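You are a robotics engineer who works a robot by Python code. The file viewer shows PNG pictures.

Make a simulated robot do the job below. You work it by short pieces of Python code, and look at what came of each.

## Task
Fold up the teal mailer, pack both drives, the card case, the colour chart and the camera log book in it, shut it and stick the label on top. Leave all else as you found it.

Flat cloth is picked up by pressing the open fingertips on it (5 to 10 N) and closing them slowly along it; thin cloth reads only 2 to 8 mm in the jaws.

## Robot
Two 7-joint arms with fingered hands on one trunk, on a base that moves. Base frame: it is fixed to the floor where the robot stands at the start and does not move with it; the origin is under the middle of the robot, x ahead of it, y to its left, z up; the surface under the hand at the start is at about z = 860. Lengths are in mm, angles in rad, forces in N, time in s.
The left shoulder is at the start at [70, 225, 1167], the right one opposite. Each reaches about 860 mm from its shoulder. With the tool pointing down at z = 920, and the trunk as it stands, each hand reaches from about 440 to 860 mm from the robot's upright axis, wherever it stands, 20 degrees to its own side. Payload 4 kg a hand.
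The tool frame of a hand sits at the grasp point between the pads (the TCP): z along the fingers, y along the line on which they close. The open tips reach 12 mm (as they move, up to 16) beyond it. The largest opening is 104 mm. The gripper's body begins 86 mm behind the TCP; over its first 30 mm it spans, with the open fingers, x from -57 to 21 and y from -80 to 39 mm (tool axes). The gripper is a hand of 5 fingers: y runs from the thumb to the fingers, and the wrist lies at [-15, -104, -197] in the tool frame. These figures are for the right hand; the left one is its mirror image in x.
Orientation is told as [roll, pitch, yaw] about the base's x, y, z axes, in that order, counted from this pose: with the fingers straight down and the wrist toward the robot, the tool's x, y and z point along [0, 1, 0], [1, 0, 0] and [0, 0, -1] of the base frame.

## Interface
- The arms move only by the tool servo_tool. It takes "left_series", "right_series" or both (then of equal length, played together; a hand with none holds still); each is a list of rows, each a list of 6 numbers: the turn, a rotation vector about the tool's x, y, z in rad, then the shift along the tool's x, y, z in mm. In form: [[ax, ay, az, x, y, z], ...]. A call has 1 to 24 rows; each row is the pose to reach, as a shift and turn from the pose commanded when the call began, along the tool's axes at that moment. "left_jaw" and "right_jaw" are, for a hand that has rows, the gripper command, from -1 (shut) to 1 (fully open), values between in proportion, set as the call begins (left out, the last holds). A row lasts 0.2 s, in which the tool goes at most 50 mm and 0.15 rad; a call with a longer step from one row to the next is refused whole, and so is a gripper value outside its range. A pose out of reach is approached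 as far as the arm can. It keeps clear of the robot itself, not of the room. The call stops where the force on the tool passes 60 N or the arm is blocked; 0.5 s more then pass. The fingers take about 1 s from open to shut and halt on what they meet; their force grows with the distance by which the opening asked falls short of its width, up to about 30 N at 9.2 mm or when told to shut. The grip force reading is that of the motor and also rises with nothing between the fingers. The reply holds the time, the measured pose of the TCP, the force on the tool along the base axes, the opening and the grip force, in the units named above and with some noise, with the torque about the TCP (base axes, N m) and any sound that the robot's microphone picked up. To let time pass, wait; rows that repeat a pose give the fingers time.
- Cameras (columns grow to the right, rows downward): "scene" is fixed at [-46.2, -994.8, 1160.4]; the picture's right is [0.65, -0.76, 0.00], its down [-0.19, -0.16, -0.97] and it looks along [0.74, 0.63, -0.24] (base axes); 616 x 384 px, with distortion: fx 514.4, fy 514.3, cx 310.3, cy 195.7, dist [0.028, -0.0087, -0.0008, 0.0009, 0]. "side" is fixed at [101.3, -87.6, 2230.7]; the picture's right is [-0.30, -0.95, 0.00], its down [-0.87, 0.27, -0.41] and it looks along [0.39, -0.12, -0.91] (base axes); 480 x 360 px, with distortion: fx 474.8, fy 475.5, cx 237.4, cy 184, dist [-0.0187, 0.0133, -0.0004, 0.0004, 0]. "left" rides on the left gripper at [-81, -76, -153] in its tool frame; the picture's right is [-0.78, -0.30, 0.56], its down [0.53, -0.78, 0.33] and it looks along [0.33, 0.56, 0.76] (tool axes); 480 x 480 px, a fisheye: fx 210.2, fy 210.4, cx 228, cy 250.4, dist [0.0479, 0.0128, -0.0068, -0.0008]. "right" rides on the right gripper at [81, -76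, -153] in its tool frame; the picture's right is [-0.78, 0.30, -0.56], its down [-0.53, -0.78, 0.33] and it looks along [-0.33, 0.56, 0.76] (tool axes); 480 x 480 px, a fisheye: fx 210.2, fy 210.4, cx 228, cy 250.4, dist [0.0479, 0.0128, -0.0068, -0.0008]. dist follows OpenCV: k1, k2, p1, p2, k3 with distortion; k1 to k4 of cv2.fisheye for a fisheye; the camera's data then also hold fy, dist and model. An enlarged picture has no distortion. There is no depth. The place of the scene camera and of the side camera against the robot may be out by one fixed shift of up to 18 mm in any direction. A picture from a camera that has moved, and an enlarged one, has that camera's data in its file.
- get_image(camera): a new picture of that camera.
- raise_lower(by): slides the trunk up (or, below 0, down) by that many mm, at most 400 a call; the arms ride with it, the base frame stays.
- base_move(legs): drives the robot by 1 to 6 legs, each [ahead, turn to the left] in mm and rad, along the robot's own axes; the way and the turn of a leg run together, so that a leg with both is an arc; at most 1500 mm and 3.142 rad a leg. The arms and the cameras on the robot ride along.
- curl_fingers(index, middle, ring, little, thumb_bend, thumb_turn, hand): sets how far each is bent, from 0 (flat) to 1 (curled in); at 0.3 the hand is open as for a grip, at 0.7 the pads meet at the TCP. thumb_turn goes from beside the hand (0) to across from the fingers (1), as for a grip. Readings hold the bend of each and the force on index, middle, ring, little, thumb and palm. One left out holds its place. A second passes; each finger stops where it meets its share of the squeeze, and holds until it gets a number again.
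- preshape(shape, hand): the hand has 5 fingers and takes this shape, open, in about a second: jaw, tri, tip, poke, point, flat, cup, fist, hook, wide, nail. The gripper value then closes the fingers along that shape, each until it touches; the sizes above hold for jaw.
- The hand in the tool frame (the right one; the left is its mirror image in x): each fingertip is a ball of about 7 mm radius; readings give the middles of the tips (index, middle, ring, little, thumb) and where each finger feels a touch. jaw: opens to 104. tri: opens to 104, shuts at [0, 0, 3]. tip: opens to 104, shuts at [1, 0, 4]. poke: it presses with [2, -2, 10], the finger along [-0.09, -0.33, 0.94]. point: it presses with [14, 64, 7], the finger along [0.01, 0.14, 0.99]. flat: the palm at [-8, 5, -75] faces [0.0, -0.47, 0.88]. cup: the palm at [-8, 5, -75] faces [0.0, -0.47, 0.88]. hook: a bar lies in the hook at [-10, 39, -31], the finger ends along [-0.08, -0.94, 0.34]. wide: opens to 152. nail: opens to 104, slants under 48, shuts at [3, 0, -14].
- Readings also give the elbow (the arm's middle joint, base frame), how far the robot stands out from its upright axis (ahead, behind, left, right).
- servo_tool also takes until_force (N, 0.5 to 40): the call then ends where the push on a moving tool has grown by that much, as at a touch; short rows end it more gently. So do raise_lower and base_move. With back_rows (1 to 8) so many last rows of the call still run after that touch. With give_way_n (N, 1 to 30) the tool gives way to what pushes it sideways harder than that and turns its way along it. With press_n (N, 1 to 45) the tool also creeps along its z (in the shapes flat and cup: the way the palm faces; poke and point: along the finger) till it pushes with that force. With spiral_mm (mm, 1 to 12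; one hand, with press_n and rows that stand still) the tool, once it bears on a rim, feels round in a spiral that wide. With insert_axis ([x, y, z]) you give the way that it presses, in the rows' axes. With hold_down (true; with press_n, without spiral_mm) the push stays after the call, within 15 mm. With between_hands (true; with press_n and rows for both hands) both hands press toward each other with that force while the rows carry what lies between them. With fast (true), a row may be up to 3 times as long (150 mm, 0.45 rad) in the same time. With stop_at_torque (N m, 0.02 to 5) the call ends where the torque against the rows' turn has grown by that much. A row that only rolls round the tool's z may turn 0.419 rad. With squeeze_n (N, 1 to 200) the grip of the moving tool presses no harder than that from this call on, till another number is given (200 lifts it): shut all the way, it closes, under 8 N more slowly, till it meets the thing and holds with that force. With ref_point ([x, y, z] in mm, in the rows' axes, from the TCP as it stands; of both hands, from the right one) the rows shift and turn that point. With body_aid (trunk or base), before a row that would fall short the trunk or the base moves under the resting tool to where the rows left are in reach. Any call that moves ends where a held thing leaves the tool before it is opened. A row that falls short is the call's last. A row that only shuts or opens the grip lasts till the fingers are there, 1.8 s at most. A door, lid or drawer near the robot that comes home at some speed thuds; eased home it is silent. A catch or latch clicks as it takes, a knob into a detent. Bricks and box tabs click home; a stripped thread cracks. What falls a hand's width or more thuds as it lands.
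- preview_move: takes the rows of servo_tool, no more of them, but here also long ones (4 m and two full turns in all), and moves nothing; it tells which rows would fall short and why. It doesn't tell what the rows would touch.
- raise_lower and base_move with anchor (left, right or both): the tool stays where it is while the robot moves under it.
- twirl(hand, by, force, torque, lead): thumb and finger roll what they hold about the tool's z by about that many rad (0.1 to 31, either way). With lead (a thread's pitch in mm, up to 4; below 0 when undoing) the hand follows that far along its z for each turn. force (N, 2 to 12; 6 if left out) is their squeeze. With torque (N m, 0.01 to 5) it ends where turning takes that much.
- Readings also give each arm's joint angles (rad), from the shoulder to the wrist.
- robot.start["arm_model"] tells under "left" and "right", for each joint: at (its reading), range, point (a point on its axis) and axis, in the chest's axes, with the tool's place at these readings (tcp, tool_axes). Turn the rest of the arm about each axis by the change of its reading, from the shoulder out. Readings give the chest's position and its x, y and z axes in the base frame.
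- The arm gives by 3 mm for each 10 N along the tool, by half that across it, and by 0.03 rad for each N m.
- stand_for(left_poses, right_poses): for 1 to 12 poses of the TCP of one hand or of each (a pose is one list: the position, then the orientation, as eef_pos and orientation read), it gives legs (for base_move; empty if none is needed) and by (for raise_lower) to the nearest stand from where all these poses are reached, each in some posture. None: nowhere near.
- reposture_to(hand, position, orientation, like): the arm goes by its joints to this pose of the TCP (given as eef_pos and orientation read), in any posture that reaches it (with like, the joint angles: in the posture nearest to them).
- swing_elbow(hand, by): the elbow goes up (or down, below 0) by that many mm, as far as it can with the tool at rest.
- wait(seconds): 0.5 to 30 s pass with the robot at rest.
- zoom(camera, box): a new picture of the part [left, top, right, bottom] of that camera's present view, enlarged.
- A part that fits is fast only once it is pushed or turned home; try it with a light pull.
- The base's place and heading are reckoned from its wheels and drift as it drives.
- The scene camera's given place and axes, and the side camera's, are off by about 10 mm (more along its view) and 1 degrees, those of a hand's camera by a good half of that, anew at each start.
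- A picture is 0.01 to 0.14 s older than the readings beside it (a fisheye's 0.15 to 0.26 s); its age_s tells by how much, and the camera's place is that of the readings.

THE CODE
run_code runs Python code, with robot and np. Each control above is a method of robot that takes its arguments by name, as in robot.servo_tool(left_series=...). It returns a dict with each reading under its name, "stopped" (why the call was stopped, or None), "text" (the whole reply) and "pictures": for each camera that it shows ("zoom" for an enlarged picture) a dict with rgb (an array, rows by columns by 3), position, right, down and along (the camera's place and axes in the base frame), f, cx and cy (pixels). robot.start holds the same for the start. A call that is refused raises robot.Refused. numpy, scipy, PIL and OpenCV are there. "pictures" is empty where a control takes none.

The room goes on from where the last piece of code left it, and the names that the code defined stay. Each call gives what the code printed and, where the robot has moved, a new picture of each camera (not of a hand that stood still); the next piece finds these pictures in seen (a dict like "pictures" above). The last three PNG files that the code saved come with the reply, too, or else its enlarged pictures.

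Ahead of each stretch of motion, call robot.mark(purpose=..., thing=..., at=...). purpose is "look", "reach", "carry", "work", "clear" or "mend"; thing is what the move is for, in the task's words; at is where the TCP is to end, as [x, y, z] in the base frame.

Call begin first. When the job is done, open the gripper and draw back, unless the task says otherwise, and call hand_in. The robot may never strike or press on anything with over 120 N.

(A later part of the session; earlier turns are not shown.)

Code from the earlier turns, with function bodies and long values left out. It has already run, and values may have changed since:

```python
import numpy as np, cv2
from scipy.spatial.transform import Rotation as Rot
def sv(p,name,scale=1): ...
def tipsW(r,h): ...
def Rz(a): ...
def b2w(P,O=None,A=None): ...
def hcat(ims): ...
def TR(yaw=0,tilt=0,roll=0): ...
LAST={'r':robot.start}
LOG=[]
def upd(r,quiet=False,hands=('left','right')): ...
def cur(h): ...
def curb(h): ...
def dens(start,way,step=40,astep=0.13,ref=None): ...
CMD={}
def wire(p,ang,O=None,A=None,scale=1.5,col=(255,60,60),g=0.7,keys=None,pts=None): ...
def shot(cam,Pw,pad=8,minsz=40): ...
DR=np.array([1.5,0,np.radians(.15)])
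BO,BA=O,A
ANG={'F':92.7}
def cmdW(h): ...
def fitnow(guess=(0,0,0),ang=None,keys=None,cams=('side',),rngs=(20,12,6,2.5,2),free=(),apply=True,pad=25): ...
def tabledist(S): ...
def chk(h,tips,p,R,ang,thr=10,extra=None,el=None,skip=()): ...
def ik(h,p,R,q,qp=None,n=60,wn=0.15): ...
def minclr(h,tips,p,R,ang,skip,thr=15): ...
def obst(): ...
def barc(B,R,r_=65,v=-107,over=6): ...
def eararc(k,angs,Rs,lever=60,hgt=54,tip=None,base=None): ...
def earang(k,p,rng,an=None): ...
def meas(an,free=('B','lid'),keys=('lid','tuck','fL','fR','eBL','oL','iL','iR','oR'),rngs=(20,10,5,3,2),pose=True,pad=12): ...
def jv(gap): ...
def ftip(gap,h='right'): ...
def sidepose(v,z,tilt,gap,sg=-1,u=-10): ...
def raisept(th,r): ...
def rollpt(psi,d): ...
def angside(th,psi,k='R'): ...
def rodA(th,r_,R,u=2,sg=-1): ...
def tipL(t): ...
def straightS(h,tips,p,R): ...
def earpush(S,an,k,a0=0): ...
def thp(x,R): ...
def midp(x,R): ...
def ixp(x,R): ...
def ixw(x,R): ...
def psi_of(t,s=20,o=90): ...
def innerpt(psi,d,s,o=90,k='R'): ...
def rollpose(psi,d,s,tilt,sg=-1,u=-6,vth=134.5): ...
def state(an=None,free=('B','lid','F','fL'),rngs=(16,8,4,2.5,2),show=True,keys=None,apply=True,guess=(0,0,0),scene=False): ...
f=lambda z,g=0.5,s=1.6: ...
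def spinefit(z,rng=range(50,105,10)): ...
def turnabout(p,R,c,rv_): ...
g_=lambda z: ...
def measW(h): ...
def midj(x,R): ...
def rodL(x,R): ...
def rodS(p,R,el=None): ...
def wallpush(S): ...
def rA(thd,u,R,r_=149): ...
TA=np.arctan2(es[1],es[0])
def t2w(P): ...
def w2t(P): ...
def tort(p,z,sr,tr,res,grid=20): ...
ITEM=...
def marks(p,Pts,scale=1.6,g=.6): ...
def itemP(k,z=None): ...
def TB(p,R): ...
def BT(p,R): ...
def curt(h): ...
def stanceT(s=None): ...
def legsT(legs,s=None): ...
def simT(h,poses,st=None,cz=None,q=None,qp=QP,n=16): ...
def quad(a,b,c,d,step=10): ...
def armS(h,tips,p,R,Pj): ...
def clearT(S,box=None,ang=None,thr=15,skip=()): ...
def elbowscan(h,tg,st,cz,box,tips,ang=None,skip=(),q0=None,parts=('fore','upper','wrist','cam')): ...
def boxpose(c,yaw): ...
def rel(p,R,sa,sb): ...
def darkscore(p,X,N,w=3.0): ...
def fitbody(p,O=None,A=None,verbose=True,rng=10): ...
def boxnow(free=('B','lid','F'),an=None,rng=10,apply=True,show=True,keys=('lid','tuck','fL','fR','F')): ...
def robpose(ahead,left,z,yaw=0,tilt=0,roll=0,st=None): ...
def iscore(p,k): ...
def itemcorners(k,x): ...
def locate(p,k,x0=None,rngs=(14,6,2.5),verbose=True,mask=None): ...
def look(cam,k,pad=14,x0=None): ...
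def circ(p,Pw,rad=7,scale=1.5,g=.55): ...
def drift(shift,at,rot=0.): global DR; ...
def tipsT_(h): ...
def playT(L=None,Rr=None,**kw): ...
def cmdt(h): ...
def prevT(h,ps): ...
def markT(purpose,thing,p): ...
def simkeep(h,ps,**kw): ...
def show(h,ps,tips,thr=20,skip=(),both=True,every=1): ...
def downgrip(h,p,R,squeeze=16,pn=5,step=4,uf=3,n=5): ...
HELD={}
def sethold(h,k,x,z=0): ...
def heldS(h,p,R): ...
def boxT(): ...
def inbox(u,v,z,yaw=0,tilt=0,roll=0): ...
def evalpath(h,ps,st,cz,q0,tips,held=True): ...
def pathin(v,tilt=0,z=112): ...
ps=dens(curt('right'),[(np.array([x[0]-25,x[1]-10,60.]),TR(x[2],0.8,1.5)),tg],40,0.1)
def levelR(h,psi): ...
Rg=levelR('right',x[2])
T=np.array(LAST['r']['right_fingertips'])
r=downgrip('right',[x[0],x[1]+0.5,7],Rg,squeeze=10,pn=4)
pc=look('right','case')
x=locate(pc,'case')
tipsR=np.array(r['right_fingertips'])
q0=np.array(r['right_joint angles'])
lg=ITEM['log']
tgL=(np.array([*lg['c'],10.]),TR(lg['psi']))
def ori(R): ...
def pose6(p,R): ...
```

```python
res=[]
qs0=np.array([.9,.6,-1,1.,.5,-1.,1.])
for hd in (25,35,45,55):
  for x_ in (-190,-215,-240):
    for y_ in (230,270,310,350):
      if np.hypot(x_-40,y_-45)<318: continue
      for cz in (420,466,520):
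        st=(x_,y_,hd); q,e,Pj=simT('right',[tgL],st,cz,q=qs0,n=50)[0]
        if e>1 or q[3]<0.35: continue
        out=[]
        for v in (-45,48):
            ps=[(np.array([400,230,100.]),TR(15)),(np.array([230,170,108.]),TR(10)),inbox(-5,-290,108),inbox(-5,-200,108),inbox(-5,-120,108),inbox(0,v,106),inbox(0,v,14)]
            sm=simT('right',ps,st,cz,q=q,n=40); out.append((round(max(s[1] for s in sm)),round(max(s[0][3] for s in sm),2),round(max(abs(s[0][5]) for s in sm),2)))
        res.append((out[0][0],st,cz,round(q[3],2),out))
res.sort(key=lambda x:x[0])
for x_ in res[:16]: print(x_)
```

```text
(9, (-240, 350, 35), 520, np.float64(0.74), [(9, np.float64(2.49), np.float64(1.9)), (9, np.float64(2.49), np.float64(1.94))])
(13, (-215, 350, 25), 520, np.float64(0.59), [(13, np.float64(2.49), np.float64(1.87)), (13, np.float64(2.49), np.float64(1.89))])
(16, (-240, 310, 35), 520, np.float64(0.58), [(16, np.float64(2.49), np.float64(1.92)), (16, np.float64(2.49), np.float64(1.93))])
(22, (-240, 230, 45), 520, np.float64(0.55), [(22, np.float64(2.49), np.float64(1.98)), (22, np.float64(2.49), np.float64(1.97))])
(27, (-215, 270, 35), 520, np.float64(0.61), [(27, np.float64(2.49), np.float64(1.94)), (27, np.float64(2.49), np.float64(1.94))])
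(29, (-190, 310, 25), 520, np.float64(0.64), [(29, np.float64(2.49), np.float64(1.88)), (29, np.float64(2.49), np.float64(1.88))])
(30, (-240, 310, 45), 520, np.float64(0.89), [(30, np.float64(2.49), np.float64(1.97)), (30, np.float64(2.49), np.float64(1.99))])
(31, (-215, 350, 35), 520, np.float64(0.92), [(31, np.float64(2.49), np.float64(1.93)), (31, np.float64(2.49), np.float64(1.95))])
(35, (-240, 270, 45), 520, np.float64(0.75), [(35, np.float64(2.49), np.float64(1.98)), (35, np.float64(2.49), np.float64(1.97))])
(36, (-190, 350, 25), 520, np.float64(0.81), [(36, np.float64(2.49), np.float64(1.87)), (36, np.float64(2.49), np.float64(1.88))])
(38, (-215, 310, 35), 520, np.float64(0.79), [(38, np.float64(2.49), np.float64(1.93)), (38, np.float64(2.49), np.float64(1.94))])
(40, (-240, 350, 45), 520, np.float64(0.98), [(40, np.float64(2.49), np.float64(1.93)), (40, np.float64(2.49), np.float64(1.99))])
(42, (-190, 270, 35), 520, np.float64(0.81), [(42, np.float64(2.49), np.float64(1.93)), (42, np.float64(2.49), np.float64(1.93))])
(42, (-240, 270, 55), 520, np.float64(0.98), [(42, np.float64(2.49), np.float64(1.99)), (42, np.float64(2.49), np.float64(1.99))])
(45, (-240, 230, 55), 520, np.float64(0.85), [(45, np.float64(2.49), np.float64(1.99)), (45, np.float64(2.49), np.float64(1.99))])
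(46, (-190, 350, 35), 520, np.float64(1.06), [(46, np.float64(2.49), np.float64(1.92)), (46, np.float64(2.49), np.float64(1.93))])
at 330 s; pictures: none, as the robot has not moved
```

```python
res=[]
for hd in (15,22,30,38):
  for x_ in (-215,-240,-265,-290):
    for y_ in (330,370,410,450,490):
      for cz in (500,540,578):
        st=(x_,y_,hd); q,e,Pj=simT('right',[tgL],st,cz,q=qs0,n=50)[0]
        if e>1 or q[3]<0.3: continue
        c=clearT(armS('right',tipsR,*tgL,Pj),thr=100,skip=('base','wallB'))[:1]
        if c and c[0][0]<15: continue
        v=-45
        ps=[(np.array([400,260,100.]),TR(15)),(np.array([240,190,108.]),TR(10)),inbox(-5,-270,108),inbox(-5,-200,108),inbox(-5,-120,108),inbox(0,v,106),inbox(0,v,14)]
        sm=simT('right',ps,st,cz,q=q,n=30); out=(round(max(s[1] for s in sm)),round(max(s[0][3] for s in sm),2),round(max(abs(s[0][5]) for s in sm),2))
        res.append((out,st,cz,round(q[3],2),c))
res.sort(key=lambda x:x[0])
for x_ in res[:20]: print(x_)
```

```text
((0, np.float64(2.32), np.float64(1.56)), (-265, 450, 38), 578, np.float64(0.46), [(15, 'fore', 'tuck')])
((0, np.float64(2.32), np.float64(1.59)), (-240, 450, 30), 578, np.float64(0.45), [(19, 'fore', 'tuck')])
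((0, np.float64(2.32), np.float64(1.6)), (-215, 450, 22), 578, np.float64(0.38), [(18, 'fore', 'tuck')])
((0, np.float64(2.33), np.float64(1.52)), (-240, 490, 30), 578, np.float64(0.55), [(17, 'fore', 'tuck')])
((0, np.float64(2.33), np.float64(1.54)), (-215, 490, 22), 578, np.float64(0.52), [(18, 'fore', 'tuck')])
((0, np.float64(2.34), np.float64(1.64)), (-215, 450, 30), 578, np.float64(0.72), [(43, 'cam', 'card')])
((0, np.float64(2.34), np.float64(1.68)), (-240, 410, 38), 578, np.float64(0.65), [(43, 'cam', 'card')])
((0, np.float64(2.34), np.float64(1.73)), (-215, 370, 30), 578, np.float64(0.45), [(43, 'cam', 'card')])
((0, np.float64(2.34), np.float64(1.73)), (-240, 370, 38), 578, np.float64(0.52), [(43, 'cam', 'card')])
((0, np.float64(2.35), np.float64(1.55)), (-240, 490, 38), 578, np.float64(0.77), [(37, 'fore', 'tuck')])
((0, np.float64(2.35), np.float64(1.62)), (-240, 450, 38), 578, np.float64(0.73), [(43, 'cam', 'card')])
((0, np.float64(2.35), np.float64(1.7)), (-215, 410, 30), 578, np.float64(0.62), [(43, 'cam', 'card')])
((0, np.float64(2.36), np.float64(1.57)), (-215, 490, 30), 578, np.float64(0.78), [(41, 'fore', 'tuck')])
((0, np.float64(2.36), np.float64(1.73)), (-215, 410, 38), 578, np.float64(0.84), [(43, 'cam', 'card')])
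((0, np.float64(2.36), np.float64(1.77)), (-215, 370, 38), 578, np.float64(0.75), [(43, 'cam', 'card')])
((0, np.float64(2.36), np.float64(1.8)), (-215, 330, 38), 578, np.float64(0.62), [(43, 'cam', 'card')])
((0, np.float64(2.37), np.float64(1.61)), (-215, 490, 38), 578, np.float64(0.94), [(43, 'cam', 'card')])
((0, np.float64(2.37), np.float64(1.68)), (-215, 450, 38), 578, np.float64(0.91), [(43, 'cam', 'card')])
((0, np.float64(2.41), np.float64(1.61)), (-215, 490, 15), 540, np.float64(0.51), [(16, 'fore', 'tuck')])
((0, np.float64(2.43), np.float64(1.8)), (-240, 370, 30), 540, np.float64(0.49), [(43, 'cam', 'card')])
at 330 s; pictures: none, as the robot has not moved
```

```python
res=[]
for d in (40,60,80,100,120):
  for a in (10,15,20,25,30,40):
    st=legsT([(d,a)])
    if np.hypot(st[0]-40,st[1]-45)<312: continue
    for cz in (560,578):
        q,e,Pj=simT('right',[tgL],st,cz,q=qs0,n=50)[0]
        if e>1 or q[3]<0.3: continue
        c=clearT(armS('right',tipsR,*tgL,Pj),thr=100,skip=('base','wallB'))[:1]
        ps=[(np.array([400,260,100.]),TR(15)),(np.array([240,190,108.]),TR(10)),inbox(-5,-270,108),inbox(-5,-200,108),inbox(-5,-120,108),inbox(0,-45,106),inbox(0,-45,14)]
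        sm=simT('right',ps,st,cz,q=q,n=30); out=(round(max(s[1] for s in sm)),round(max(s[0][3] for s in sm),2),round(max(abs(s[0][5]) for s in sm),2))
        print(d,a,np.round(st),cz,round(q[3],2),out,c,round(np.hypot(st[0]-40,st[1]-45)))
p0,R0=curt('right')
way=[(p0+[0,0,10],R0),(np.array([480,100,45.]),TR(0)),(np.array([250,150,95.]),TR(4)),inbox(-2,-270,108),inbox(-2,-160,110),inbox(0,58,108)]
ps=dens((p0,R0),way,42,0.1); print(len(ps))
print(evalpath('right',ps+dens(ps[-1],[inbox(0,58,15)]),None,None,q0,tipsR)[:4]); print(prevT('right',ps))
```

```text
40 25 [-232.  239.   45.] 560 0.31 (0, np.float64(2.4), np.float64(1.88)) [(43, 'cam', 'card')] 334
40 30 [-233.  241.   50.] 560 0.58 (0, np.float64(2.42), np.float64(1.91)) [(43, 'cam', 'card')] 336
40 30 [-233.  241.   50.] 578 0.4 (0, np.float64(2.36), np.float64(1.86)) [(43, 'cam', 'card')] 336
40 40 [-235.  243.   60.] 560 0.83 (0, np.float64(2.43), np.float64(1.93)) [(43, 'cam', 'card')] 339
40 40 [-235.  243.   60.] 578 0.73 (0, np.float64(2.37), np.float64(1.88)) [(43, 'cam', 'card')] 339
60 20 [-213.  248.   40.] 560 0.36 (0, np.float64(2.4), np.float64(1.87)) [(43, 'cam', 'card')] 325
60 25 [-215.  250.   45.] 560 0.62 (0, np.float64(2.42), np.float64(1.9)) [(43, 'cam', 'card')] 327
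60 25 [-215.  250.   45.] 578 0.46 (0, np.float64(2.36), np.float64(1.85)) [(43, 'cam', 'card')] 327
60 30 [-217.  252.   50.] 560 0.77 (0, np.float64(2.43), np.float64(1.93)) [(43, 'cam', 'card')] 330
60 30 [-217.  252.   50.] 578 0.65 (0, np.float64(2.37), np.float64(1.88)) [(43, 'cam', 'card')] 330
60 40 [-220.  256.   60.] 560 0.96 (0, np.float64(2.44), np.float64(1.96)) [(43, 'cam', 'card')] 335
60 40 [-220.  256.   60.] 578 0.87 (0, np.float64(2.38), np.float64(1.91)) [(43, 'cam', 'card')] 335
80 15 [-194.  255.   35.] 560 0.37 (0, np.float64(2.39), np.float64(1.85)) [(43, 'cam', 'card')] 314
80 20 [-196.  258.   40.] 560 0.64 (0, np.float64(2.41), np.float64(1.88)) [(43, 'cam', 'card')] 318
80 20 [-196.  258.   40.] 578 0.48 (0, np.float64(2.35), np.float64(1.84)) [(43, 'cam', 'card')] 318
80 25 [-198.  260.   45.] 560 0.79 (0, np.float64(2.43), np.float64(1.91)) [(43, 'cam', 'card')] 321
80 25 [-198.  260.   45.] 578 0.68 (0, np.float64(2.37), np.float64(1.87)) [(43, 'cam', 'card')] 321
80 30 [-200.  263.   50.] 560 0.91 (0, np.float64(2.44), np.float64(1.94)) [(43, 'cam', 'card')] 325
80 30 [-200.  263.   50.] 578 0.81 (0, np.float64(2.38), np.float64(1.89)) [(43, 'cam', 'card')] 325
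80 40 [-205.  268.   60.] 560 1.07 (0, np.float64(2.44), np.float64(1.98)) [(43, 'cam', 'card')] 332
80 40 [-205.  268.   60.] 578 0.99 (0, np.float64(2.38), np.float64(1.93)) [(43, 'cam', 'card')] 332
100 20 [-179.  268.   40.] 560 0.81 (0, np.float64(2.43), np.float64(1.88)) [(43, 'cam', 'card')] 312
100 20 [-179.  268.   40.] 578 0.7 (0, np.float64(2.37), np.float64(1.85)) [(43, 'cam', 'card')] 312
100 25 [-181.  271.   45.] 560 0.93 (0, np.float64(2.44), np.float64(1.91)) [(43, 'cam', 'card')] 317
100 25 [-181.  271.   45.] 578 0.84 (0, np.float64(2.38), np.float64(1.87)) [(43, 'cam', 'card')] 317
100 30 [-184.  274.   50.] 560 1.03 (0, np.float64(2.45), np.float64(1.94)) [(43, 'cam', 'card')] 321
100 30 [-184.  274.   50.] 578 0.94 (0, np.float64(2.38), np.float64(1.9)) [(43, 'cam', 'card')] 321
100 40 [-190.  281.   60.] 560 1.16 (0, np.float64(2.44), np.float64(1.98)) [(43, 'cam', 'card')] 329
100 40 [-190.  281.   60.] 578 1.09 (0, np.float64(2.38), np.float64(1.94)) [(43, 'cam', 'card')] 329
120 25 [-165.  282.   45.] 560 1.05 (0, np.float64(2.44), np.float64(1.9)) [(43, 'cam', 'card')] 313
120 25 [-165.  282.   45.] 578 0.97 (0, np.float64(2.38), np.float64(1.87)) [(43, 'cam', 'card')] 313
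120 30 [-168.  286.   50.] 560 1.13 (0, np.float64(2.45), np.float64(1.92)) [(43, 'cam', 'card')] 318
120 30 [-168.  286.   50.] 578 1.06 (0, np.float64(2.38), np.float64(1.9)) [(43, 'cam', 'card')] 318
120 40 [-175.  293.   60.] 560 1.25 (0, np.float64(2.44), np.float64(1.97)) [(43, 'cam', 'card')] 329
120 40 [-175.  293.   60.] 578 1.18 (0, np.float64(2.38), np.float64(1.94)) [(43, 'cam', 'card')] 329
21
(0, np.float64(2.36), np.float64(1.94), [(13, 'item', 'iR')])
every row is in reach
right fingertips at the last pose, as now bent (base frame): [[527.0, -182.0, 950.0], [523.0, -197.0, 950.0], [486.0, -204.0, 1018.0], [482.0, -214.0, 1024.0], [468.0, -173.0, 952.0]]
at 330 s; pictures: scene, side
```

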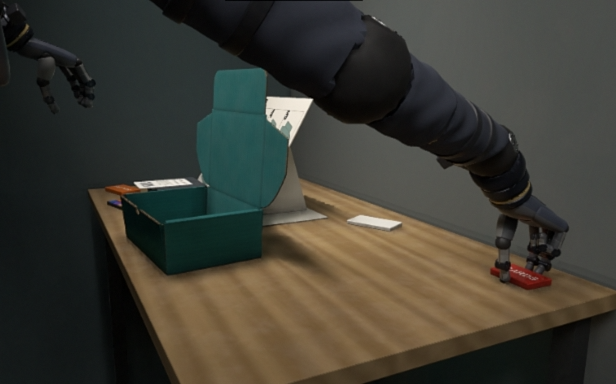

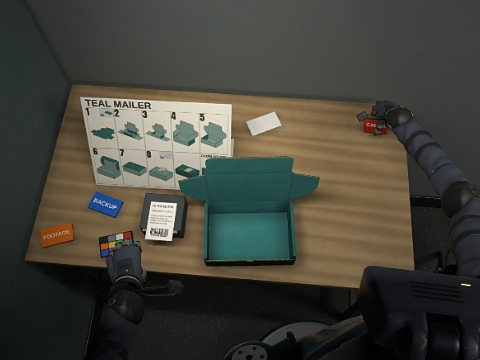

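```python
markT('carry','card case',inbox(0,60,15)[0])
way=[(p0+[0,0,9],R0),(np.array([480,100,45.]),TR(0)),(np.array([250,150,95.]),TR(4)),inbox(-2,-270,110)]
CMD.clear(); r=playT(None,dens((p0,R0),way,42,0.1),quiet=True); print(r['stopped'],curt('right')[0].round(1),inbox(-2,-270,110)[0].round(1),r['right_finger_gap'],r['right_finger forces'],r['right_touch'])
if not r['stopped']:
    CMD.clear(); ps=dens(curt('right'),[inbox(0,-160,112),inbox(0,30,110),inbox(0,58,90)],42,0.1)
    r=playT(None,ps); print(r['right_touch'])
    pr=shot('right',b2w([[-90,-130,0],[90,130,0],[-90,130,85],[90,-130,85],[90,130,85]]),5); sv(wire(pr,ANG,BO,BA,1.6),'a.png')
```

```text
None [141.5 196.8 111.3] [147.  216.9 110. ] 43.5 [4.5, 4.8, 0.0, 0.0, 9.3, 0.0] [[7.6, 21.8, 3.4], [-8.2, 21.9, 4.9], None, None, [0.0, -28.1, 2.8]]
t=335.8 stopped=None
  L [-132.5  269.6  249.5] F [ 0.4  0.2 -0.3] gap 47.8 ff [0.1, 0.0, 0.0, 0.0, 0.0, 0.1] q [ 0.79  1.98 -1.15  2.36  0.84 -0.5   0.97]
  R [-20.3  57.2  75.3] F [-0.3  0.  -0.7] gap 42.7 ff [4.5, 4.8, 0.1, 0.0, 9.5, 0.0] q [ 0.93 -0.27 -1.54  1.28  0.29 -1.71  1.73]
[[8.5, 22.7, 3.6], [-9.4, 21.6, 4.3], None, None, [0.2, -28.5, 3.2]]
at 336 s; pictures: scene, right, side, a.png
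```

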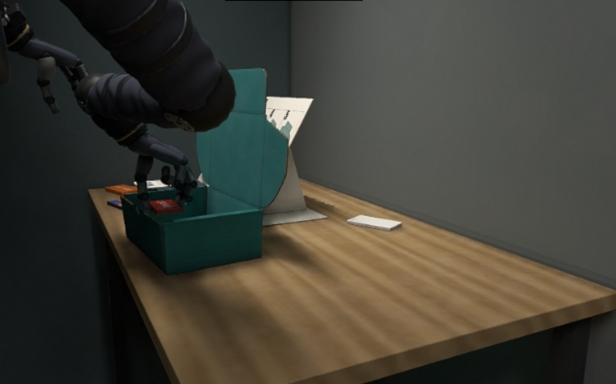

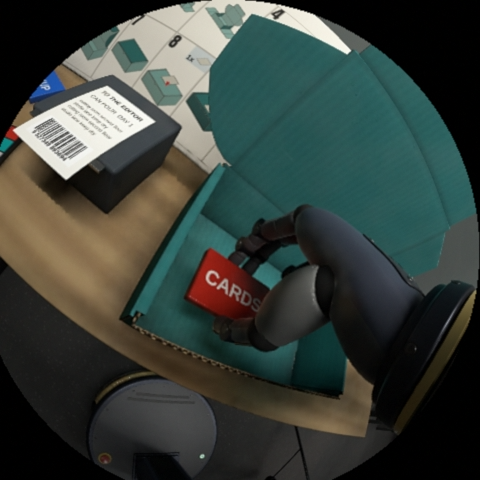

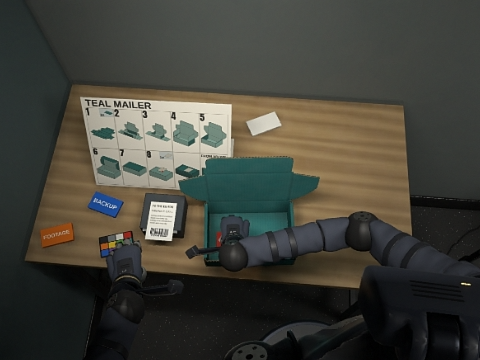

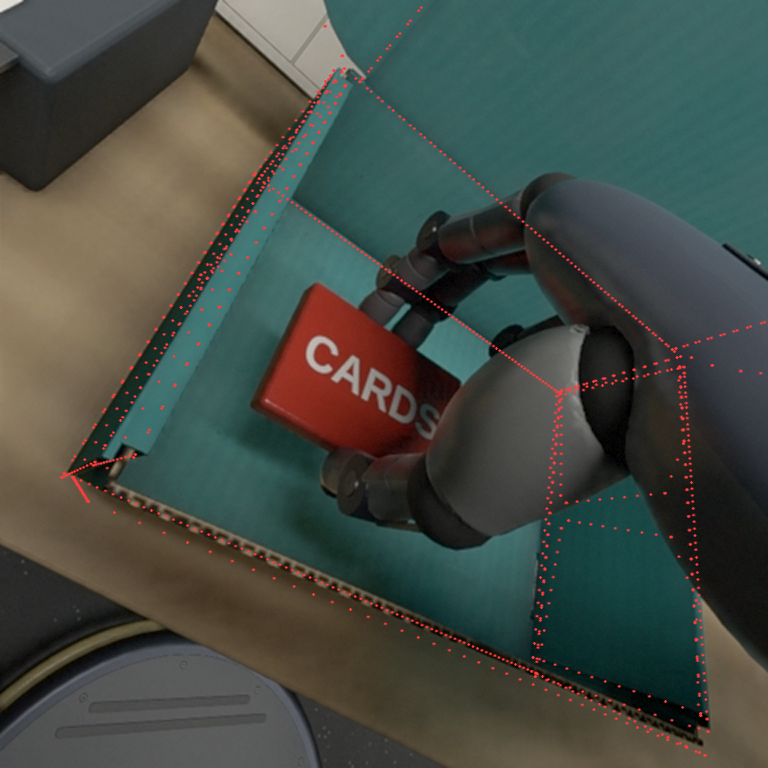

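```python
for L_ in LOG[-2:]:
    t=L_['text'] if isinstance(L_,dict) else L_
    print('\n'.join(l for l in t.split('\n') if not l.startswith('left') )[:1800]); print('--')
print(np.round(pose6(*inbox(0,58,90)),3))
```

```text
time_s: 333.2
right_eef_pos: [424.2, -502.1, 971.3]
right_orientation: [0.001, -0.001, -0.286]
right_wrist_force: [-0.4, -0.3, -0.3]
right_wrist_torque: [0.01, -0.02, -0.04]
right_finger_gap: 43.5
right_finger_force: 10.5
right_shape: tri
right_bend: [0.54, 0.55, 1.0, 1.0, 0.52, 1.0]
right_finger forces: [4.5, 4.8, 0.0, 0.0, 9.3, 0.0]
right_fingertips: [[7.7, 27.6, 3.6], [-8.4, 27.7, 4.2], [-25.2, -5.1, -66.0], [-37.0, -5.5, -70.2], [0.6, -33.1, 3.5]]
right_touch: [[7.6, 21.8, 3.4], [-8.2, 21.9, 4.9], -, -, [0.0, -28.1, 2.8]]
right_joint angles: [0.508, 0.782, -1.154, 2.4, 0.131, -1.765, 1.48]
right_elbow: [236.4, -780.2, 1117.6]
right joints allow a turn about the tool's z of: [0.349, -4.887]
trunk travel left (down, up): [-822.0, 118.0]
robot x, y, heading: [54.5, -331.3, -0.033]
stands out: [454.0, 270.0, 606.0, 518.0]
chest position: [52.5, -329.6, 1329.6]
chest axes: [[0.9993, -0.0375, 0.0001], [0.0375, 0.9993, -0.0005], [-0.0001, 0.0005, 1.0]]
--
time_s: 335.8
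right_eef_pos: [510.9, -166.3, 935.0]
right_orientation: [-0.001, 0.005, -0.281]
right_wrist_force: [-0.3, 0.1, -0.7]
right_wrist_torque: [0.02, 0.0, 0.01]
right_finger_gap: 42.7
right_finger_force: 9.7
right_shape: tri
right_bend: [0.54, 0.55, 1.0, 1.0, 0.52, 1.0]
right_finger forces: [4.5, 4.8, 0.1, 0.0, 9.5, 0.0]
right_fingertips: [[7.7, 27.6, 3.6], [-8.5, 26.6, 4.0], [-26.1, -4.0, -66.1], [-37.0, -5.5, -70.2], [0.6, -33.1, 3.5]]
right_touch: [[8.5, 22.7, 3.6], [-9.4, 21.6, 4.3], -, -, [0.2, -28.5, 3.2]]
right_joint angles: [0.93, -0.271, -1.541, 1.279, 0.291, -1.707, 1.733]
right_elbow: [369.9, -460.7, 1140.1]
right joints allow a turn about the tool's z of: [0.0, -2.618]
trunk travel left (down, up): [-822.0, 118.0]
robot x, y, heading: [54.4, -331.3, -0.033]
stands out: [512.0, 270.0, 604.0, 308.0]
chest position: [52.3, -331.7, 1326.7]
chest axes: [[0.9993, -0.0375, -0.0001], [0.0375, 0.9993, 0.0004], [0.0001, -0.0004, 1.0]]
--
[ 530.6 -171.2  950.     0.    -0.    -0.3]
at 336 s; pictures: none, as the robot has not moved
```

```python
for row in ([0,0,0,0,0,0],[0,0,0,0,20,60],[0,0,0,1000,0,0]):
    print(robot.preview_move(right_series=[row])['text'])
print(tipsW(LAST['r'],'right').round(1))
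print([ (j['range']) for j in robot.start['arm_model']['right']['joints']] if 'joints' in robot.start['arm_model']['right'] else robot.start['arm_model']['right'])
print(CMD['right'][0] if 'right' in CMD else None)
```

```text
every row is in reach
right fingertips at the last pose, as now bent (base frame): [[538.0, -165.0, 930.0], [533.0, -181.0, 930.0], [499.0, -189.0, 999.0], [494.0, -199.0, 1004.0], [478.0, -156.0, 931.0]]
every row is in reach
right fingertips at the last pose, as now bent (base frame): [[557.0, -171.0, 870.0], [552.0, -187.0, 870.0], [518.0, -195.0, 939.0], [513.0, -205.0, 944.0], [497.0, -162.0, 871.0]]
right hand would fall short: row 1 (row 1: the arm would meet the robot's body; short by 994.0 mm and 0.0 rad; no clear posture reaches the last pose from here; with body_aid the robot looks for a place from which the rows are in reach)
right fingertips at the last pose, as now bent (base frame): [[814.0, 796.0, 927.0], [810.0, 780.0, 927.0], [776.0, 772.0, 996.0], [771.0, 762.0, 1001.0], [755.0, 805.0, 928.0]]
[[ 539.6 -168.   931.9]
 [ 533.3 -183.   930.8]
 [ 497.2 -192.  1000. ]
 [ 492.1 -201.9 1003.6]
 [ 479.9 -154.7  931.3]]
{'at': [-0.1302, 2.55987, -0.65467, 2.08113, 0.71576, 0.17645, 1.59331], 'range': [[-1.15192, 2.96706], [-0.40143, 2.56563], [-2.56563, 2.56563], [0.03491, 2.51327], [-2.86234, 2.86234], [-2.00713, 2.00713], [-3.00197, 3.00197]], 'point': [[69.8, -154.8, 0.1], [69.8, -224.8, 0.1], [80.5, -279.2, 82.1], [120.4, -416.2, 264.9], [188.7, -448.2, 197.3], [314.2, -485.3, 32.1], [347.3, -485.3, -11.9]], 'axis': [[0.0, -1.0, 0.0002], [-0.9916, 0.0, 0.1297], [0.1084, -0.5493, 0.8286], [0.6603, 0.6629, 0.353], [0.5955, -0.1757, -0.7839], [0.7985, 0.0226, 0.6015], [0.6017, -0.0001, -0.7987]], 'slides': [False, False, False, False,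 False, False, False], 'tcp': [418.6, -470.3, -165.2], 'tool_axes': [[0.0001, 1.0, -0.0001], [1.0, -0.0001, -0.0001], [-0.0001, -0.0001, -1.0]]}
[ 510.9 -166.3  935. ]
at 336 s; pictures: scene, side
```

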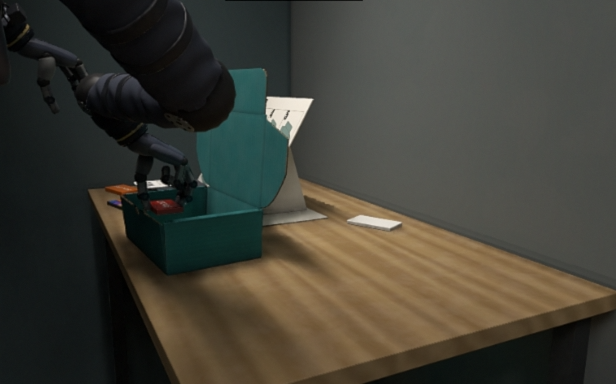

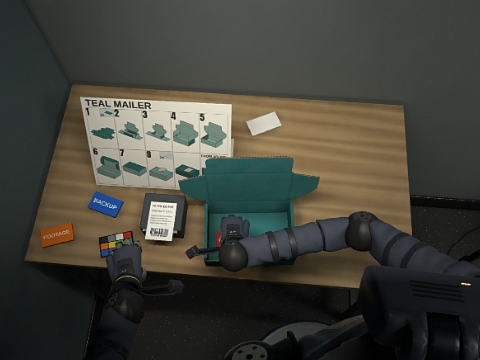

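```python
CMD.clear(); ps=dens(curt('right'),[inbox(-4,56,48),inbox(0,56,26)],25,0.1); print(prevT('right',ps+[inbox(0,56,12)]))
r=playT(None,ps,quiet=True); print(r['stopped'],curb('right')[0].round(1)); CMD.clear()
if not r['stopped'] and np.linalg.norm(curb('right')[0]-[0,56,26])<8:
    r=playT(None,dens(curt('right'),[inbox(0,56,10)],4,0.05),until_force=2.); CMD.clear(); print(r['right_touch'],tipsT_('right')[:,2].round(1))
```

```text
every row is in reach
right fingertips at the last pose, as now bent (base frame): [[556.0, -173.0, 867.0], [551.0, -190.0, 867.0], [517.0, -197.0, 936.0], [512.0, -207.0, 941.0], [496.0, -164.0, 868.0]]
None [-1.6 56.6 24.3]
t=338.5 stopped=stopped in row 4 (right hand): the force on the tool changed by as much as was asked; the commanded pose now lies on the row's line, as far along as the tool got
  L [-132.7  270.3  249.2] F [ 0.5 -1.   0.5] gap 47.8 ff [0.1, 0.0, 0.0, 0.0, 0.1, 0.0] q [ 0.79  1.98 -1.15  2.36  0.83 -0.5   0.97]
  R [-0.  54.9 15.4] F [-0.  -0.6  1.2] gap 42.6 ff [4.5, 5.4, 0.1, 0.0, 9.8, 0.0] q [ 0.89 -0.27 -1.62  1.11  0.28 -1.52  1.76]
[[9.0, 22.2, 4.3], [-9.3, 22.3, 3.2], None, None, [-0.6, -27.7, 2.7]] [11.6 11.  79.9 83.5 11.8]
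at 338 s; pictures: scene, right, side
```

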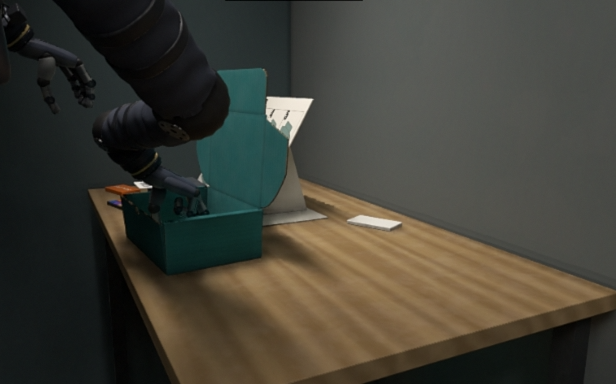

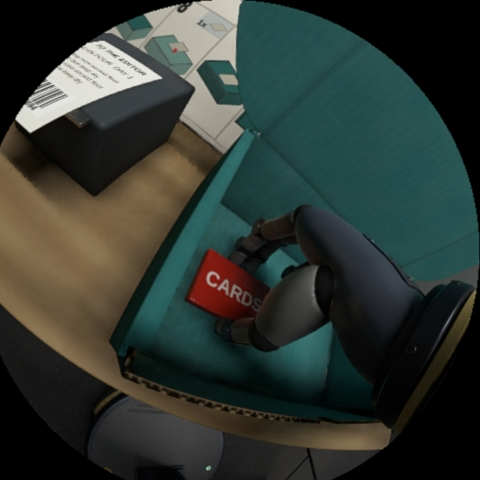

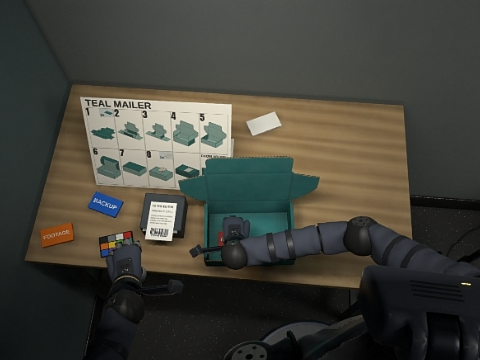

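```python
sa=stanceT(); sb=legsT([(80,25)]); print(np.round(sb))
pe,Re=rel(np.array([498,440,28.]),TR(26),sb,sa); print(pe.round())
p0,R0=curt('right')
way=[inbox(0,54,34),inbox(0,10,85),inbox(-2,-30,114),inbox(-2,-170,116),inbox(0,-275,108),(np.array([260,140,80.]),TR(3)),(pe,Re)]
ps=[(p0+[0,0,0.5],R0),(p0+[0,0,1.5],R0)]+dens((p0,R0),way,46,0.1); print(len(ps))
q0=np.array(LAST['r']['right_joint angles']); tp=np.array(LAST['r']['right_fingertips'])+np.array([[0,10,0],[0,10,0],[0,0,0],[0,0,0],[0,-10,0]])
ev=evalpath('right',ps,None,None,q0,tp,held=False); print(ev[:4]); print(prevT('right',ps[:24]))
Pj=ev[4][-1][2]; print(Pj[3].round())
for f_ in np.linspace(0,1,6):
    s_=legsT([(80*f_,25*f_)]); up=np.array([0,0,104.]); p2,R2=rel(pe+up,Re,sa,s_); Pj2=np.array([rel(x+up,Re,sa,s_)[0] for x in Pj])
    print(p2.round(),Pj2[3].round(),clearT(armS('right',tp,p2,R2,Pj2),thr=90,skip=('base','wallB'))[:2])
```

```text
[-198.  260.   45.]
[442.  86.  28.]
22
(0, np.float64(2.38), np.float64(1.88), [(20, 'middle_tip', 'iR')])
right hand would fall short: row 1, 2 (row 1: the arm would meet the robot's body; short by 1.0 mm and 0.105 rad; another posture of the arm reaches the last pose; with body_aid the robot looks for a place from which the rows are in reach)
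right fingertips at the last pose, as now bent (base frame): [[664.0, -725.0, 908.0], [656.0, -741.0, 908.0], [620.0, -741.0, 977.0], [614.0, -750.0, 982.0], [606.0, -706.0, 909.0]]
[ 109. -134.  299.]
[442.  86. 132.] [ 109. -134.  403.] []
[465. 155. 132.] [153. -93. 403.] []
[483. 225. 132.] [194. -50. 403.] []
[494. 296. 132.] [230.  -3. 403.] []
[499. 368. 132.] [262.  48. 403.] []
[498. 440. 132.] [290. 100. 403.] [(67, 'cam', 'card')]
at 338 s; pictures: scene, side
```

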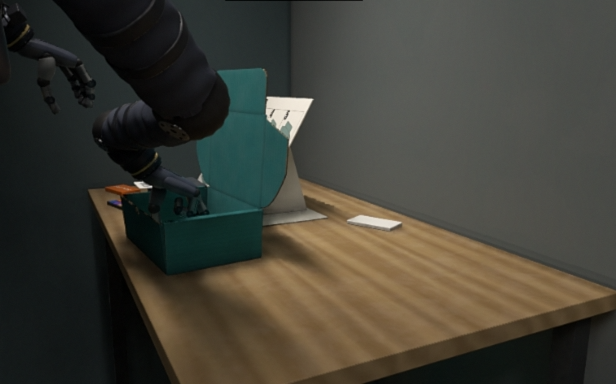

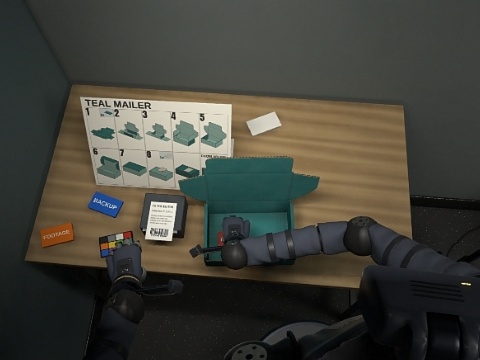

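```python
print(robot.preview_move(right_series=[[0,0,0,0,0,0]])['text'])
markT('clear','card case',p0+[0,0,104])
r=robot.curl_fingers(hand='right',index=0.45,middle=0.45,thumb_bend=0.44); upd(r,quiet=True); print(r['stopped'],r['right_fingertips'],r['right_finger forces'],curb('right')[0].round(1),r['right_orientation'])
if not r['stopped'] and max(r['right_finger forces'])<2.5:
    r=robot.raise_lower(by=104); upd(r,quiet=True); print(r['stopped'],curb('right')[0].round(1),r['chest position'],r['right_orientation'])
HELD.pop('right',None); CMD.clear()
```

```text
every row is in reach
right fingertips at the last pose, as now bent (base frame): [[557.0, -173.0, 872.0], [552.0, -190.0, 872.0], [518.0, -197.0, 941.0], [512.0, -207.0, 946.0], [497.0, -166.0, 873.0]]
None [[10.1, 39.4, 3.9], [-8.3, 40.7, 4.3], [-26.1, -4.0, -66.1], [-37.0, -5.5, -70.2], [-3.0, -42.2, 3.2]] [0.0, 0.1, 0.1, 0.1, 0.1, 0.0] [-0.2 54.5 15.1] [0.002, 0.0, -0.28]
None [ -0.6  54.1 119.3] [52.6, -328.5, 1433.7] [0.002, 0.0, -0.282]
at 342 s; pictures: scene, right, left, side
```

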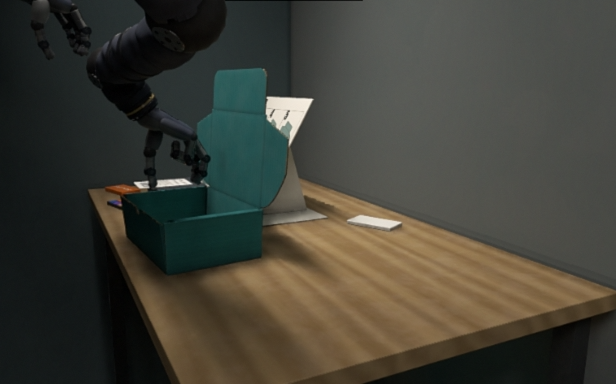

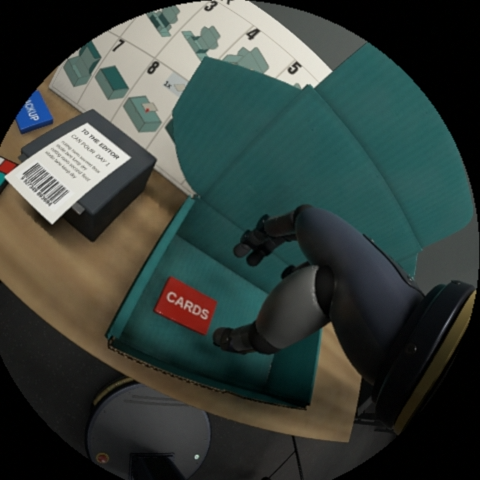

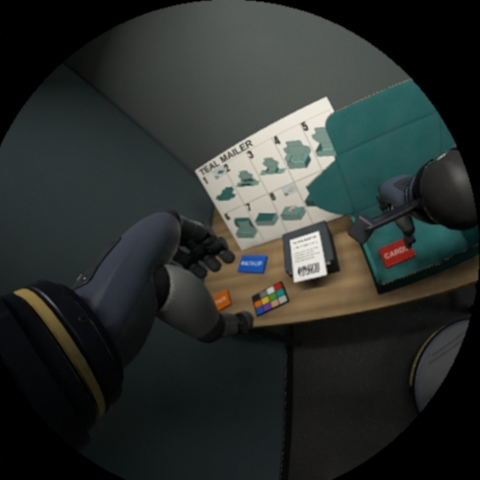

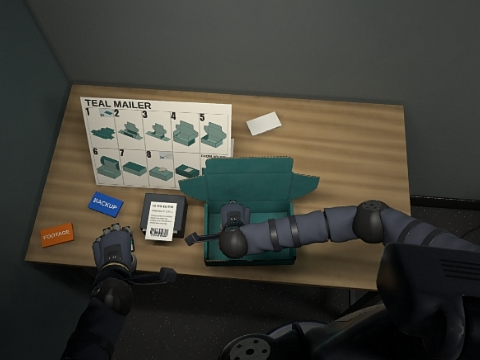

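```python
pe,Re=rel(np.array([495,440,80.]),TR(26),sb,sa)
p0,R0=curt('right')
way=[inbox(-4,-170,119),inbox(-2,-275,116),(np.array([260,140,100.]),TR(3)),(pe,Re)]
ps=dens((p0,R0),way,46,0.1); pv=prevT('right',ps); print(len(ps),pv)
q0=np.array(LAST['r']['right_joint angles']); print(evalpath('right',ps,None,None,q0,tp,held=False)[:4])
```

```text
16 every row is in reach
right fingertips at the last pose, as now bent (base frame): [[618.0, -741.0, 962.0], [610.0, -756.0, 962.0], [564.0, -749.0, 1031.0], [557.0, -758.0, 1036.0], [541.0, -712.0, 962.0]]
(0, np.float64(2.15), np.float64(1.58), [])
at 342 s; pictures: scene, side
```

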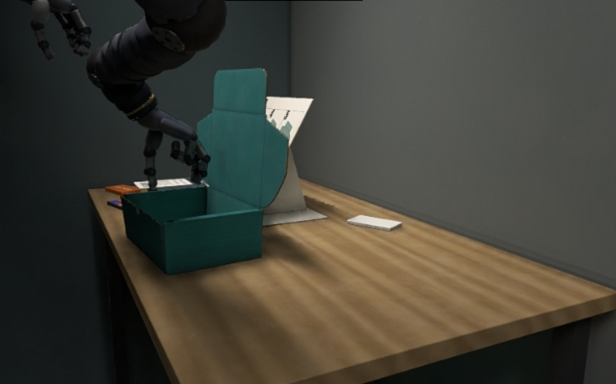

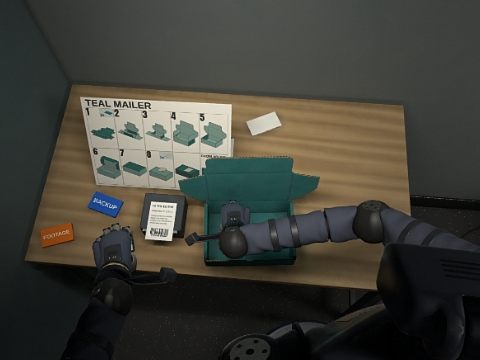

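```python
print(pe.round(1),t2w(pe).round(1),ps[-1][0].round(1))
print((np.array(LAST['r']['right_fingertips'])@(Rz(TA+DR[2])@Re).T+t2w(pe)).round())
import dis
print(cmdW('right'),cur('right'))
for row in ([0,0,0,0,0,0],[0,0,0,0,1000,0],[0,0,0,-1000,0,0]):
    print(robot.preview_move(right_series=[row])['text'].split('\n')[-1])
print(tipsW(LAST['r'],'right').round(1))
```

```text
[438.9  87.6  80. ] [ 659.7 -714.1  940. ] [438.9  87.6  80. ]
[[ 700. -721.  938.]
 [ 694. -736.  935.]
 [ 646. -740. 1005.]
 [ 641. -750. 1008.]
 [ 619. -703.  936.]]
(array([ 528.9, -174.7,  979. ]), array([[ 0.1,  1. ,  0. ],
       [ 1. , -0.1,  0. ],
       [ 0.1,  0. , -1. ]])) (array([ 528.9, -174.7,  979. ]), array([[ 0.1,  1. ,  0. ],
       [ 1. , -0.1,  0. ],
       [ 0.1,  0. , -1. ]]))
right fingertips at the last pose, as now bent (base frame): [[569.0, -180.0, 976.0], [564.0, -196.0, 976.0], [518.0, -198.0, 1045.0], [513.0, -208.0, 1050.0], [488.0, -166.0, 977.0]]
right fingertips at the last pose, as now bent (base frame): [[1528.0, -462.0, 977.0], [1524.0, -478.0, 977.0], [1477.0, -480.0, 1046.0], [1472.0, -490.0, 1051.0], [1447.0, -448.0, 978.0]]
right fingertips at the last pose, as now bent (base frame): [[287.0, -1140.0, 979.0], [282.0, -1156.0, 979.0], [236.0, -1158.0, 1048.0], [231.0, -1168.0, 1053.0], [206.0, -1125.0, 980.0]]
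[[ 569.3 -174.3  976.6]
 [ 566.4 -190.6  974.4]
 [ 520.1 -203.1 1043.7]
 [ 517.  -213.9 1047.2]
 [ 486.8 -171.6  975.2]]
at 342 s; pictures: scene, side
```

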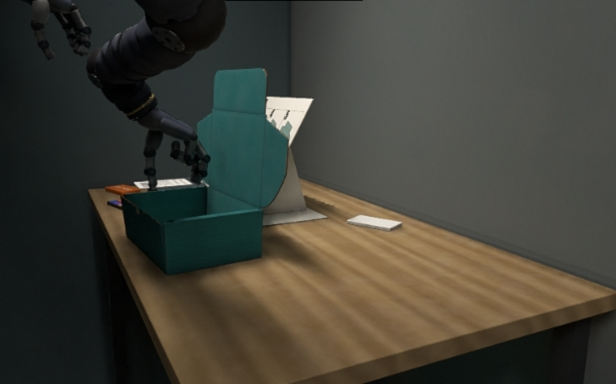

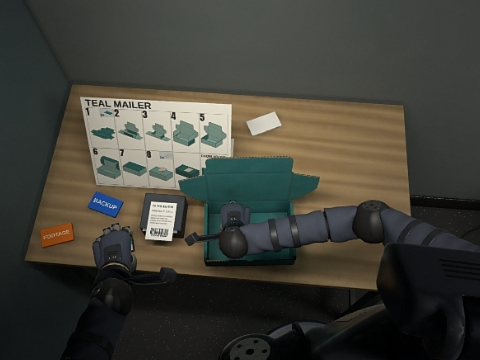

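```python
R0=np.array([[0,1,0],[1,0,0],[0,0,-1.]])
import types
def gl(code):
    out={i.argval for i in dis.get_instructions(code) if i.opname=='LOAD_GLOBAL'}
    for c_ in code.co_consts:
        if isinstance(c_,types.CodeType): out|=gl(c_)
    return out
use={}
for nm,fn in list(globals().items()):
    if isinstance(fn,types.FunctionType) and fn.__globals__ is globals():
        for g in gl(fn.__code__):
            if g in globals() and not isinstance(globals()[g],(types.FunctionType,types.ModuleType,type)): use.setdefault(g,[]).append(nm)
for g,v_ in use.items(): print(g,type(globals()[g]).__name__,v_[:8])
print(cur('right')[1].round(3))
```

```text
robot Robot ['zz', 'gi', 'play', 'prev', 'mark', 'markT']
R0 ndarray ['rpy2R', 'R2rpy', 'TR']
obs dict ['resid']
S0 dict ['resid', 'shot']
tipobs list ['resid']
cams list ['resid']
names list ['resid']
DR ndarray ['cp', 'w2o', 'o2wd', 'tort', 'TB', 'BT', 'stanceT', 'clearT']
CAL dict ['cp']
BO ndarray ['b2w', 'w2b', 'fitbox', 'clearT', 'fitbody', 'drift', 'boxT']
BA float64 ['b2w', 'w2b', 'rep', 'curb', 'toW', 'cmdb', 'fitbox', 'scanang']
ARM dict ['fk', 'ik', 'margin']
HZ float ['hinge', 'ppt', 'panpoly', 'polydist', 'edgepts', 'epos', 'scanang', 'earpush']
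PAN dict ['panT', 'panpoly', 'clear', 'edgepts', 'earpush', 'wallpush']
TH float ['polydist', 'wallarc', 'edgepts', 'epos']
TIPS dict ['jawtips']
FLEN ndarray ['handS']
MCP ndarray ['handS', 'straightS', 'rodS']
QP ndarray ['armchk']
LAST dict ['stance', 'upd', 'cur', 'tipsB', 'tipsT', 'simarm', 'curS', 'touchB']
LOG list ['upd']
CMD dict ['cmdW', 'fuse', 'downgrip']
DC ndarray ['w2o', 'o2wd']
EALL list ['fitbox']
RF ndarray ['arcF']
vC int ['arcF']
tipI ndarray ['arcF']
TBW list ['edges']
ANG dict ['fitnow', 'eararc', 'earang', 'state', 'spinefit', 'clearT', 'boxnow']
LIGHT ndarray ['obst']
tp ndarray ['barc', 'eararc', 'rodA']
th ndarray ['thp', 'midp']
ix ndarray ['midp', 'ixw']
ixj ndarray ['ixp']
K list ['state']
mid ndarray ['midj']
tIL ndarray ['rodL', 'rodS']
QL ndarray ['rodS']
TO ndarray ['t2w', 'w2t', 'tort', 'drift']
TA float64 ['t2w', 'w2t', 'tort', 'TB', 'BT', 'stanceT', 'clearT', 'drift']
ITEM dict ['itemP', 'itemcorners', 'locate', 'look']
KD dict ['clearT']
RLg ndarray ['boxpose']
gp ndarray ['boxpose']
HELD dict ['sethold', 'heldS']
[[ 0.3  1.   0. ]
 [ 1.  -0.3  0. ]
 [ 0.   0.  -1. ]]
at 342 s; pictures: none, as the robot has not moved
```

```python
CMD.clear(); tpR=np.array(LAST['r']['right_fingertips'])
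pe,Re=rel(np.array([495,440,80.]),TR(26),sb,sa)
way=[inbox(-4,-170,119),inbox(-2,-275,116),(np.array([260,140,100.]),TR(3)),(pe,Re)]
ps=dens(curt('right'),way,46,0.1); pv=prevT('right',ps); print(len(ps),pv); print((tpR@(Rz(TA+DR[2])@Re).T+t2w(pe)).round())
print(evalpath('right',ps,None,None,np.array(LAST['r']['right_joint angles']),tpR,held=False)[:4])
if pv.startswith('every'):
    markT('mend','camera log book',[*ITEM['log']['c'],11])
    r=playT(None,ps,jaw={'right':jv(82)}); print(curt('right')[0].round(1),pe.round(1),r['right_shape'],r['right_fingertips'],r['right_elbow'])
```

```text
16 every row is in reach
right fingertips at the last pose, as now bent (base frame): [[697.0, -723.0, 939.0], [691.0, -739.0, 940.0], [645.0, -737.0, 1009.0], [639.0, -747.0, 1014.0], [618.0, -702.0, 940.0]]
[[ 699. -723.  937.]
 [ 693. -738.  936.]
 [ 647. -737. 1006.]
 [ 641. -747. 1010.]
 [ 619. -702.  937.]]
(0, np.float64(2.12), np.float64(1.68), [])
t=345.2 stopped=None
  L [-132.8  268.5  354.1] F [-0.3  0.  -0.8] gap 47.8 ff [0.0, 0.0, 0.0, 0.0, 0.1, 0.0] q [ 0.8   1.97 -1.16  2.36  0.83 -0.5   0.97]
  R [ 274.8 -426.2   85.3] F [-0.2  0.6  0.9] gap 82.4 ff [0.1, 0.0, 0.1, 0.0, 0.0, 0.0] q [ 1.05  0.81 -1.67  1.24  0.58 -0.7   1.38]
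[437.7  88.3  85. ] [438.9  87.6  80. ] tri [[8.2, 48.1, 3.7], [-8.9, 47.8, 3.2], [-25.0, -6.0, -55.0], [-35.6, -7.9, -61.7], [-0.5, -49.2, 3.1]] [315.5, -790.5, 1310.7]
at 345 s; pictures: scene, right, side
```

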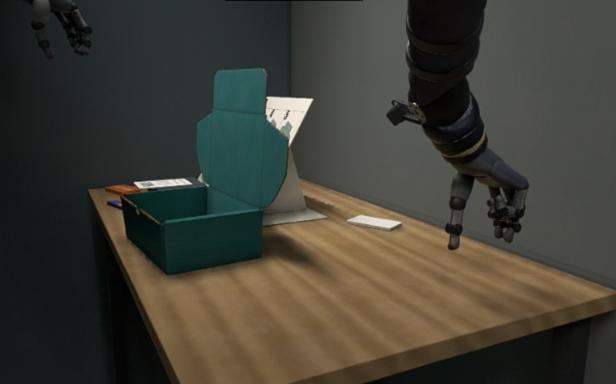

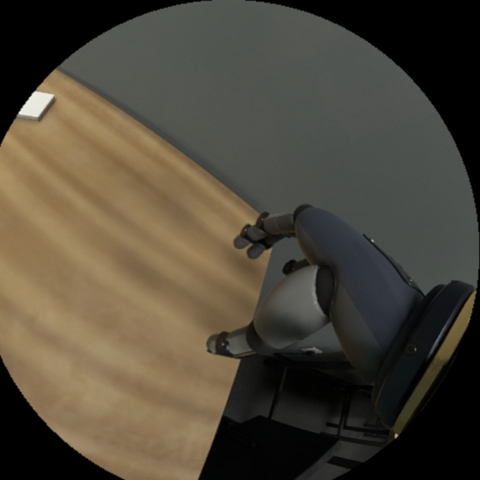

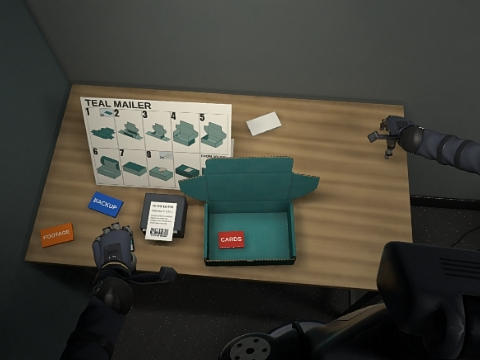

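```python
pc0,Rc0=curt('right'); Pj=simkeep('right',[(pc0,Rc0)])[0][2]; ok=True
for f_ in np.linspace(0,1,6):
    s_=legsT([(80*f_,25*f_)]); p2,R2=rel(pc0,Rc0,sa,s_); Pj2=np.array([rel(x+0,Rc0,sa,s_)[0] for x in Pj])
    c_=clearT(armS('right',tpR,p2,R2,Pj2),thr=90,skip=('base','wallB'))[:2]; print(p2.round(),Pj2[3].round(),c_); ok&=(not c_ or c_[0][0]>35)
if ok:
    r=robot.base_move(legs=[[80,float(np.radians(25))]]); upd(r,quiet=True); CMD.clear(); print(r['stopped'],np.round(stanceT(),1),curt('right')[0].round(1),r['chest position'])
    pc=look('right','log'); x=locate(pc,'log'); pl=look('left','chart'); xl=locate(pl,'chart')
    sv(hcat([marks(pc,t2w(itemcorners('log',x)),1.2),marks(pl,t2w(itemcorners('chart',xl)),1.2)]),'a.png')
```

```text
[438.  88.  85.] [ 149. -112.  452.] []
[461. 156.  85.] [191. -68. 452.] []
[478. 226.  85.] [229. -21. 452.] []
[490. 297.  85.] [263.  29. 452.] []
[495. 368.  85.] [292.  82. 452.] []
[494. 440.  85.] [317. 137. 452.] [(57, 'cam', 'card')]
None [-198.4  259.1   44.1] [496.4 435.3  83.3] [132.6, -314.7, 1432.9]
log right [522.4 459.6  26.2] d [ 3.3 -7.5 -0.7] n 48 med 0.30
chart left [ 83.1 871.   16.2] d [11.9 -3.7 -0.8] n 48 med 0.14
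at 347 s; pictures: scene, right, left, side, a.png
```

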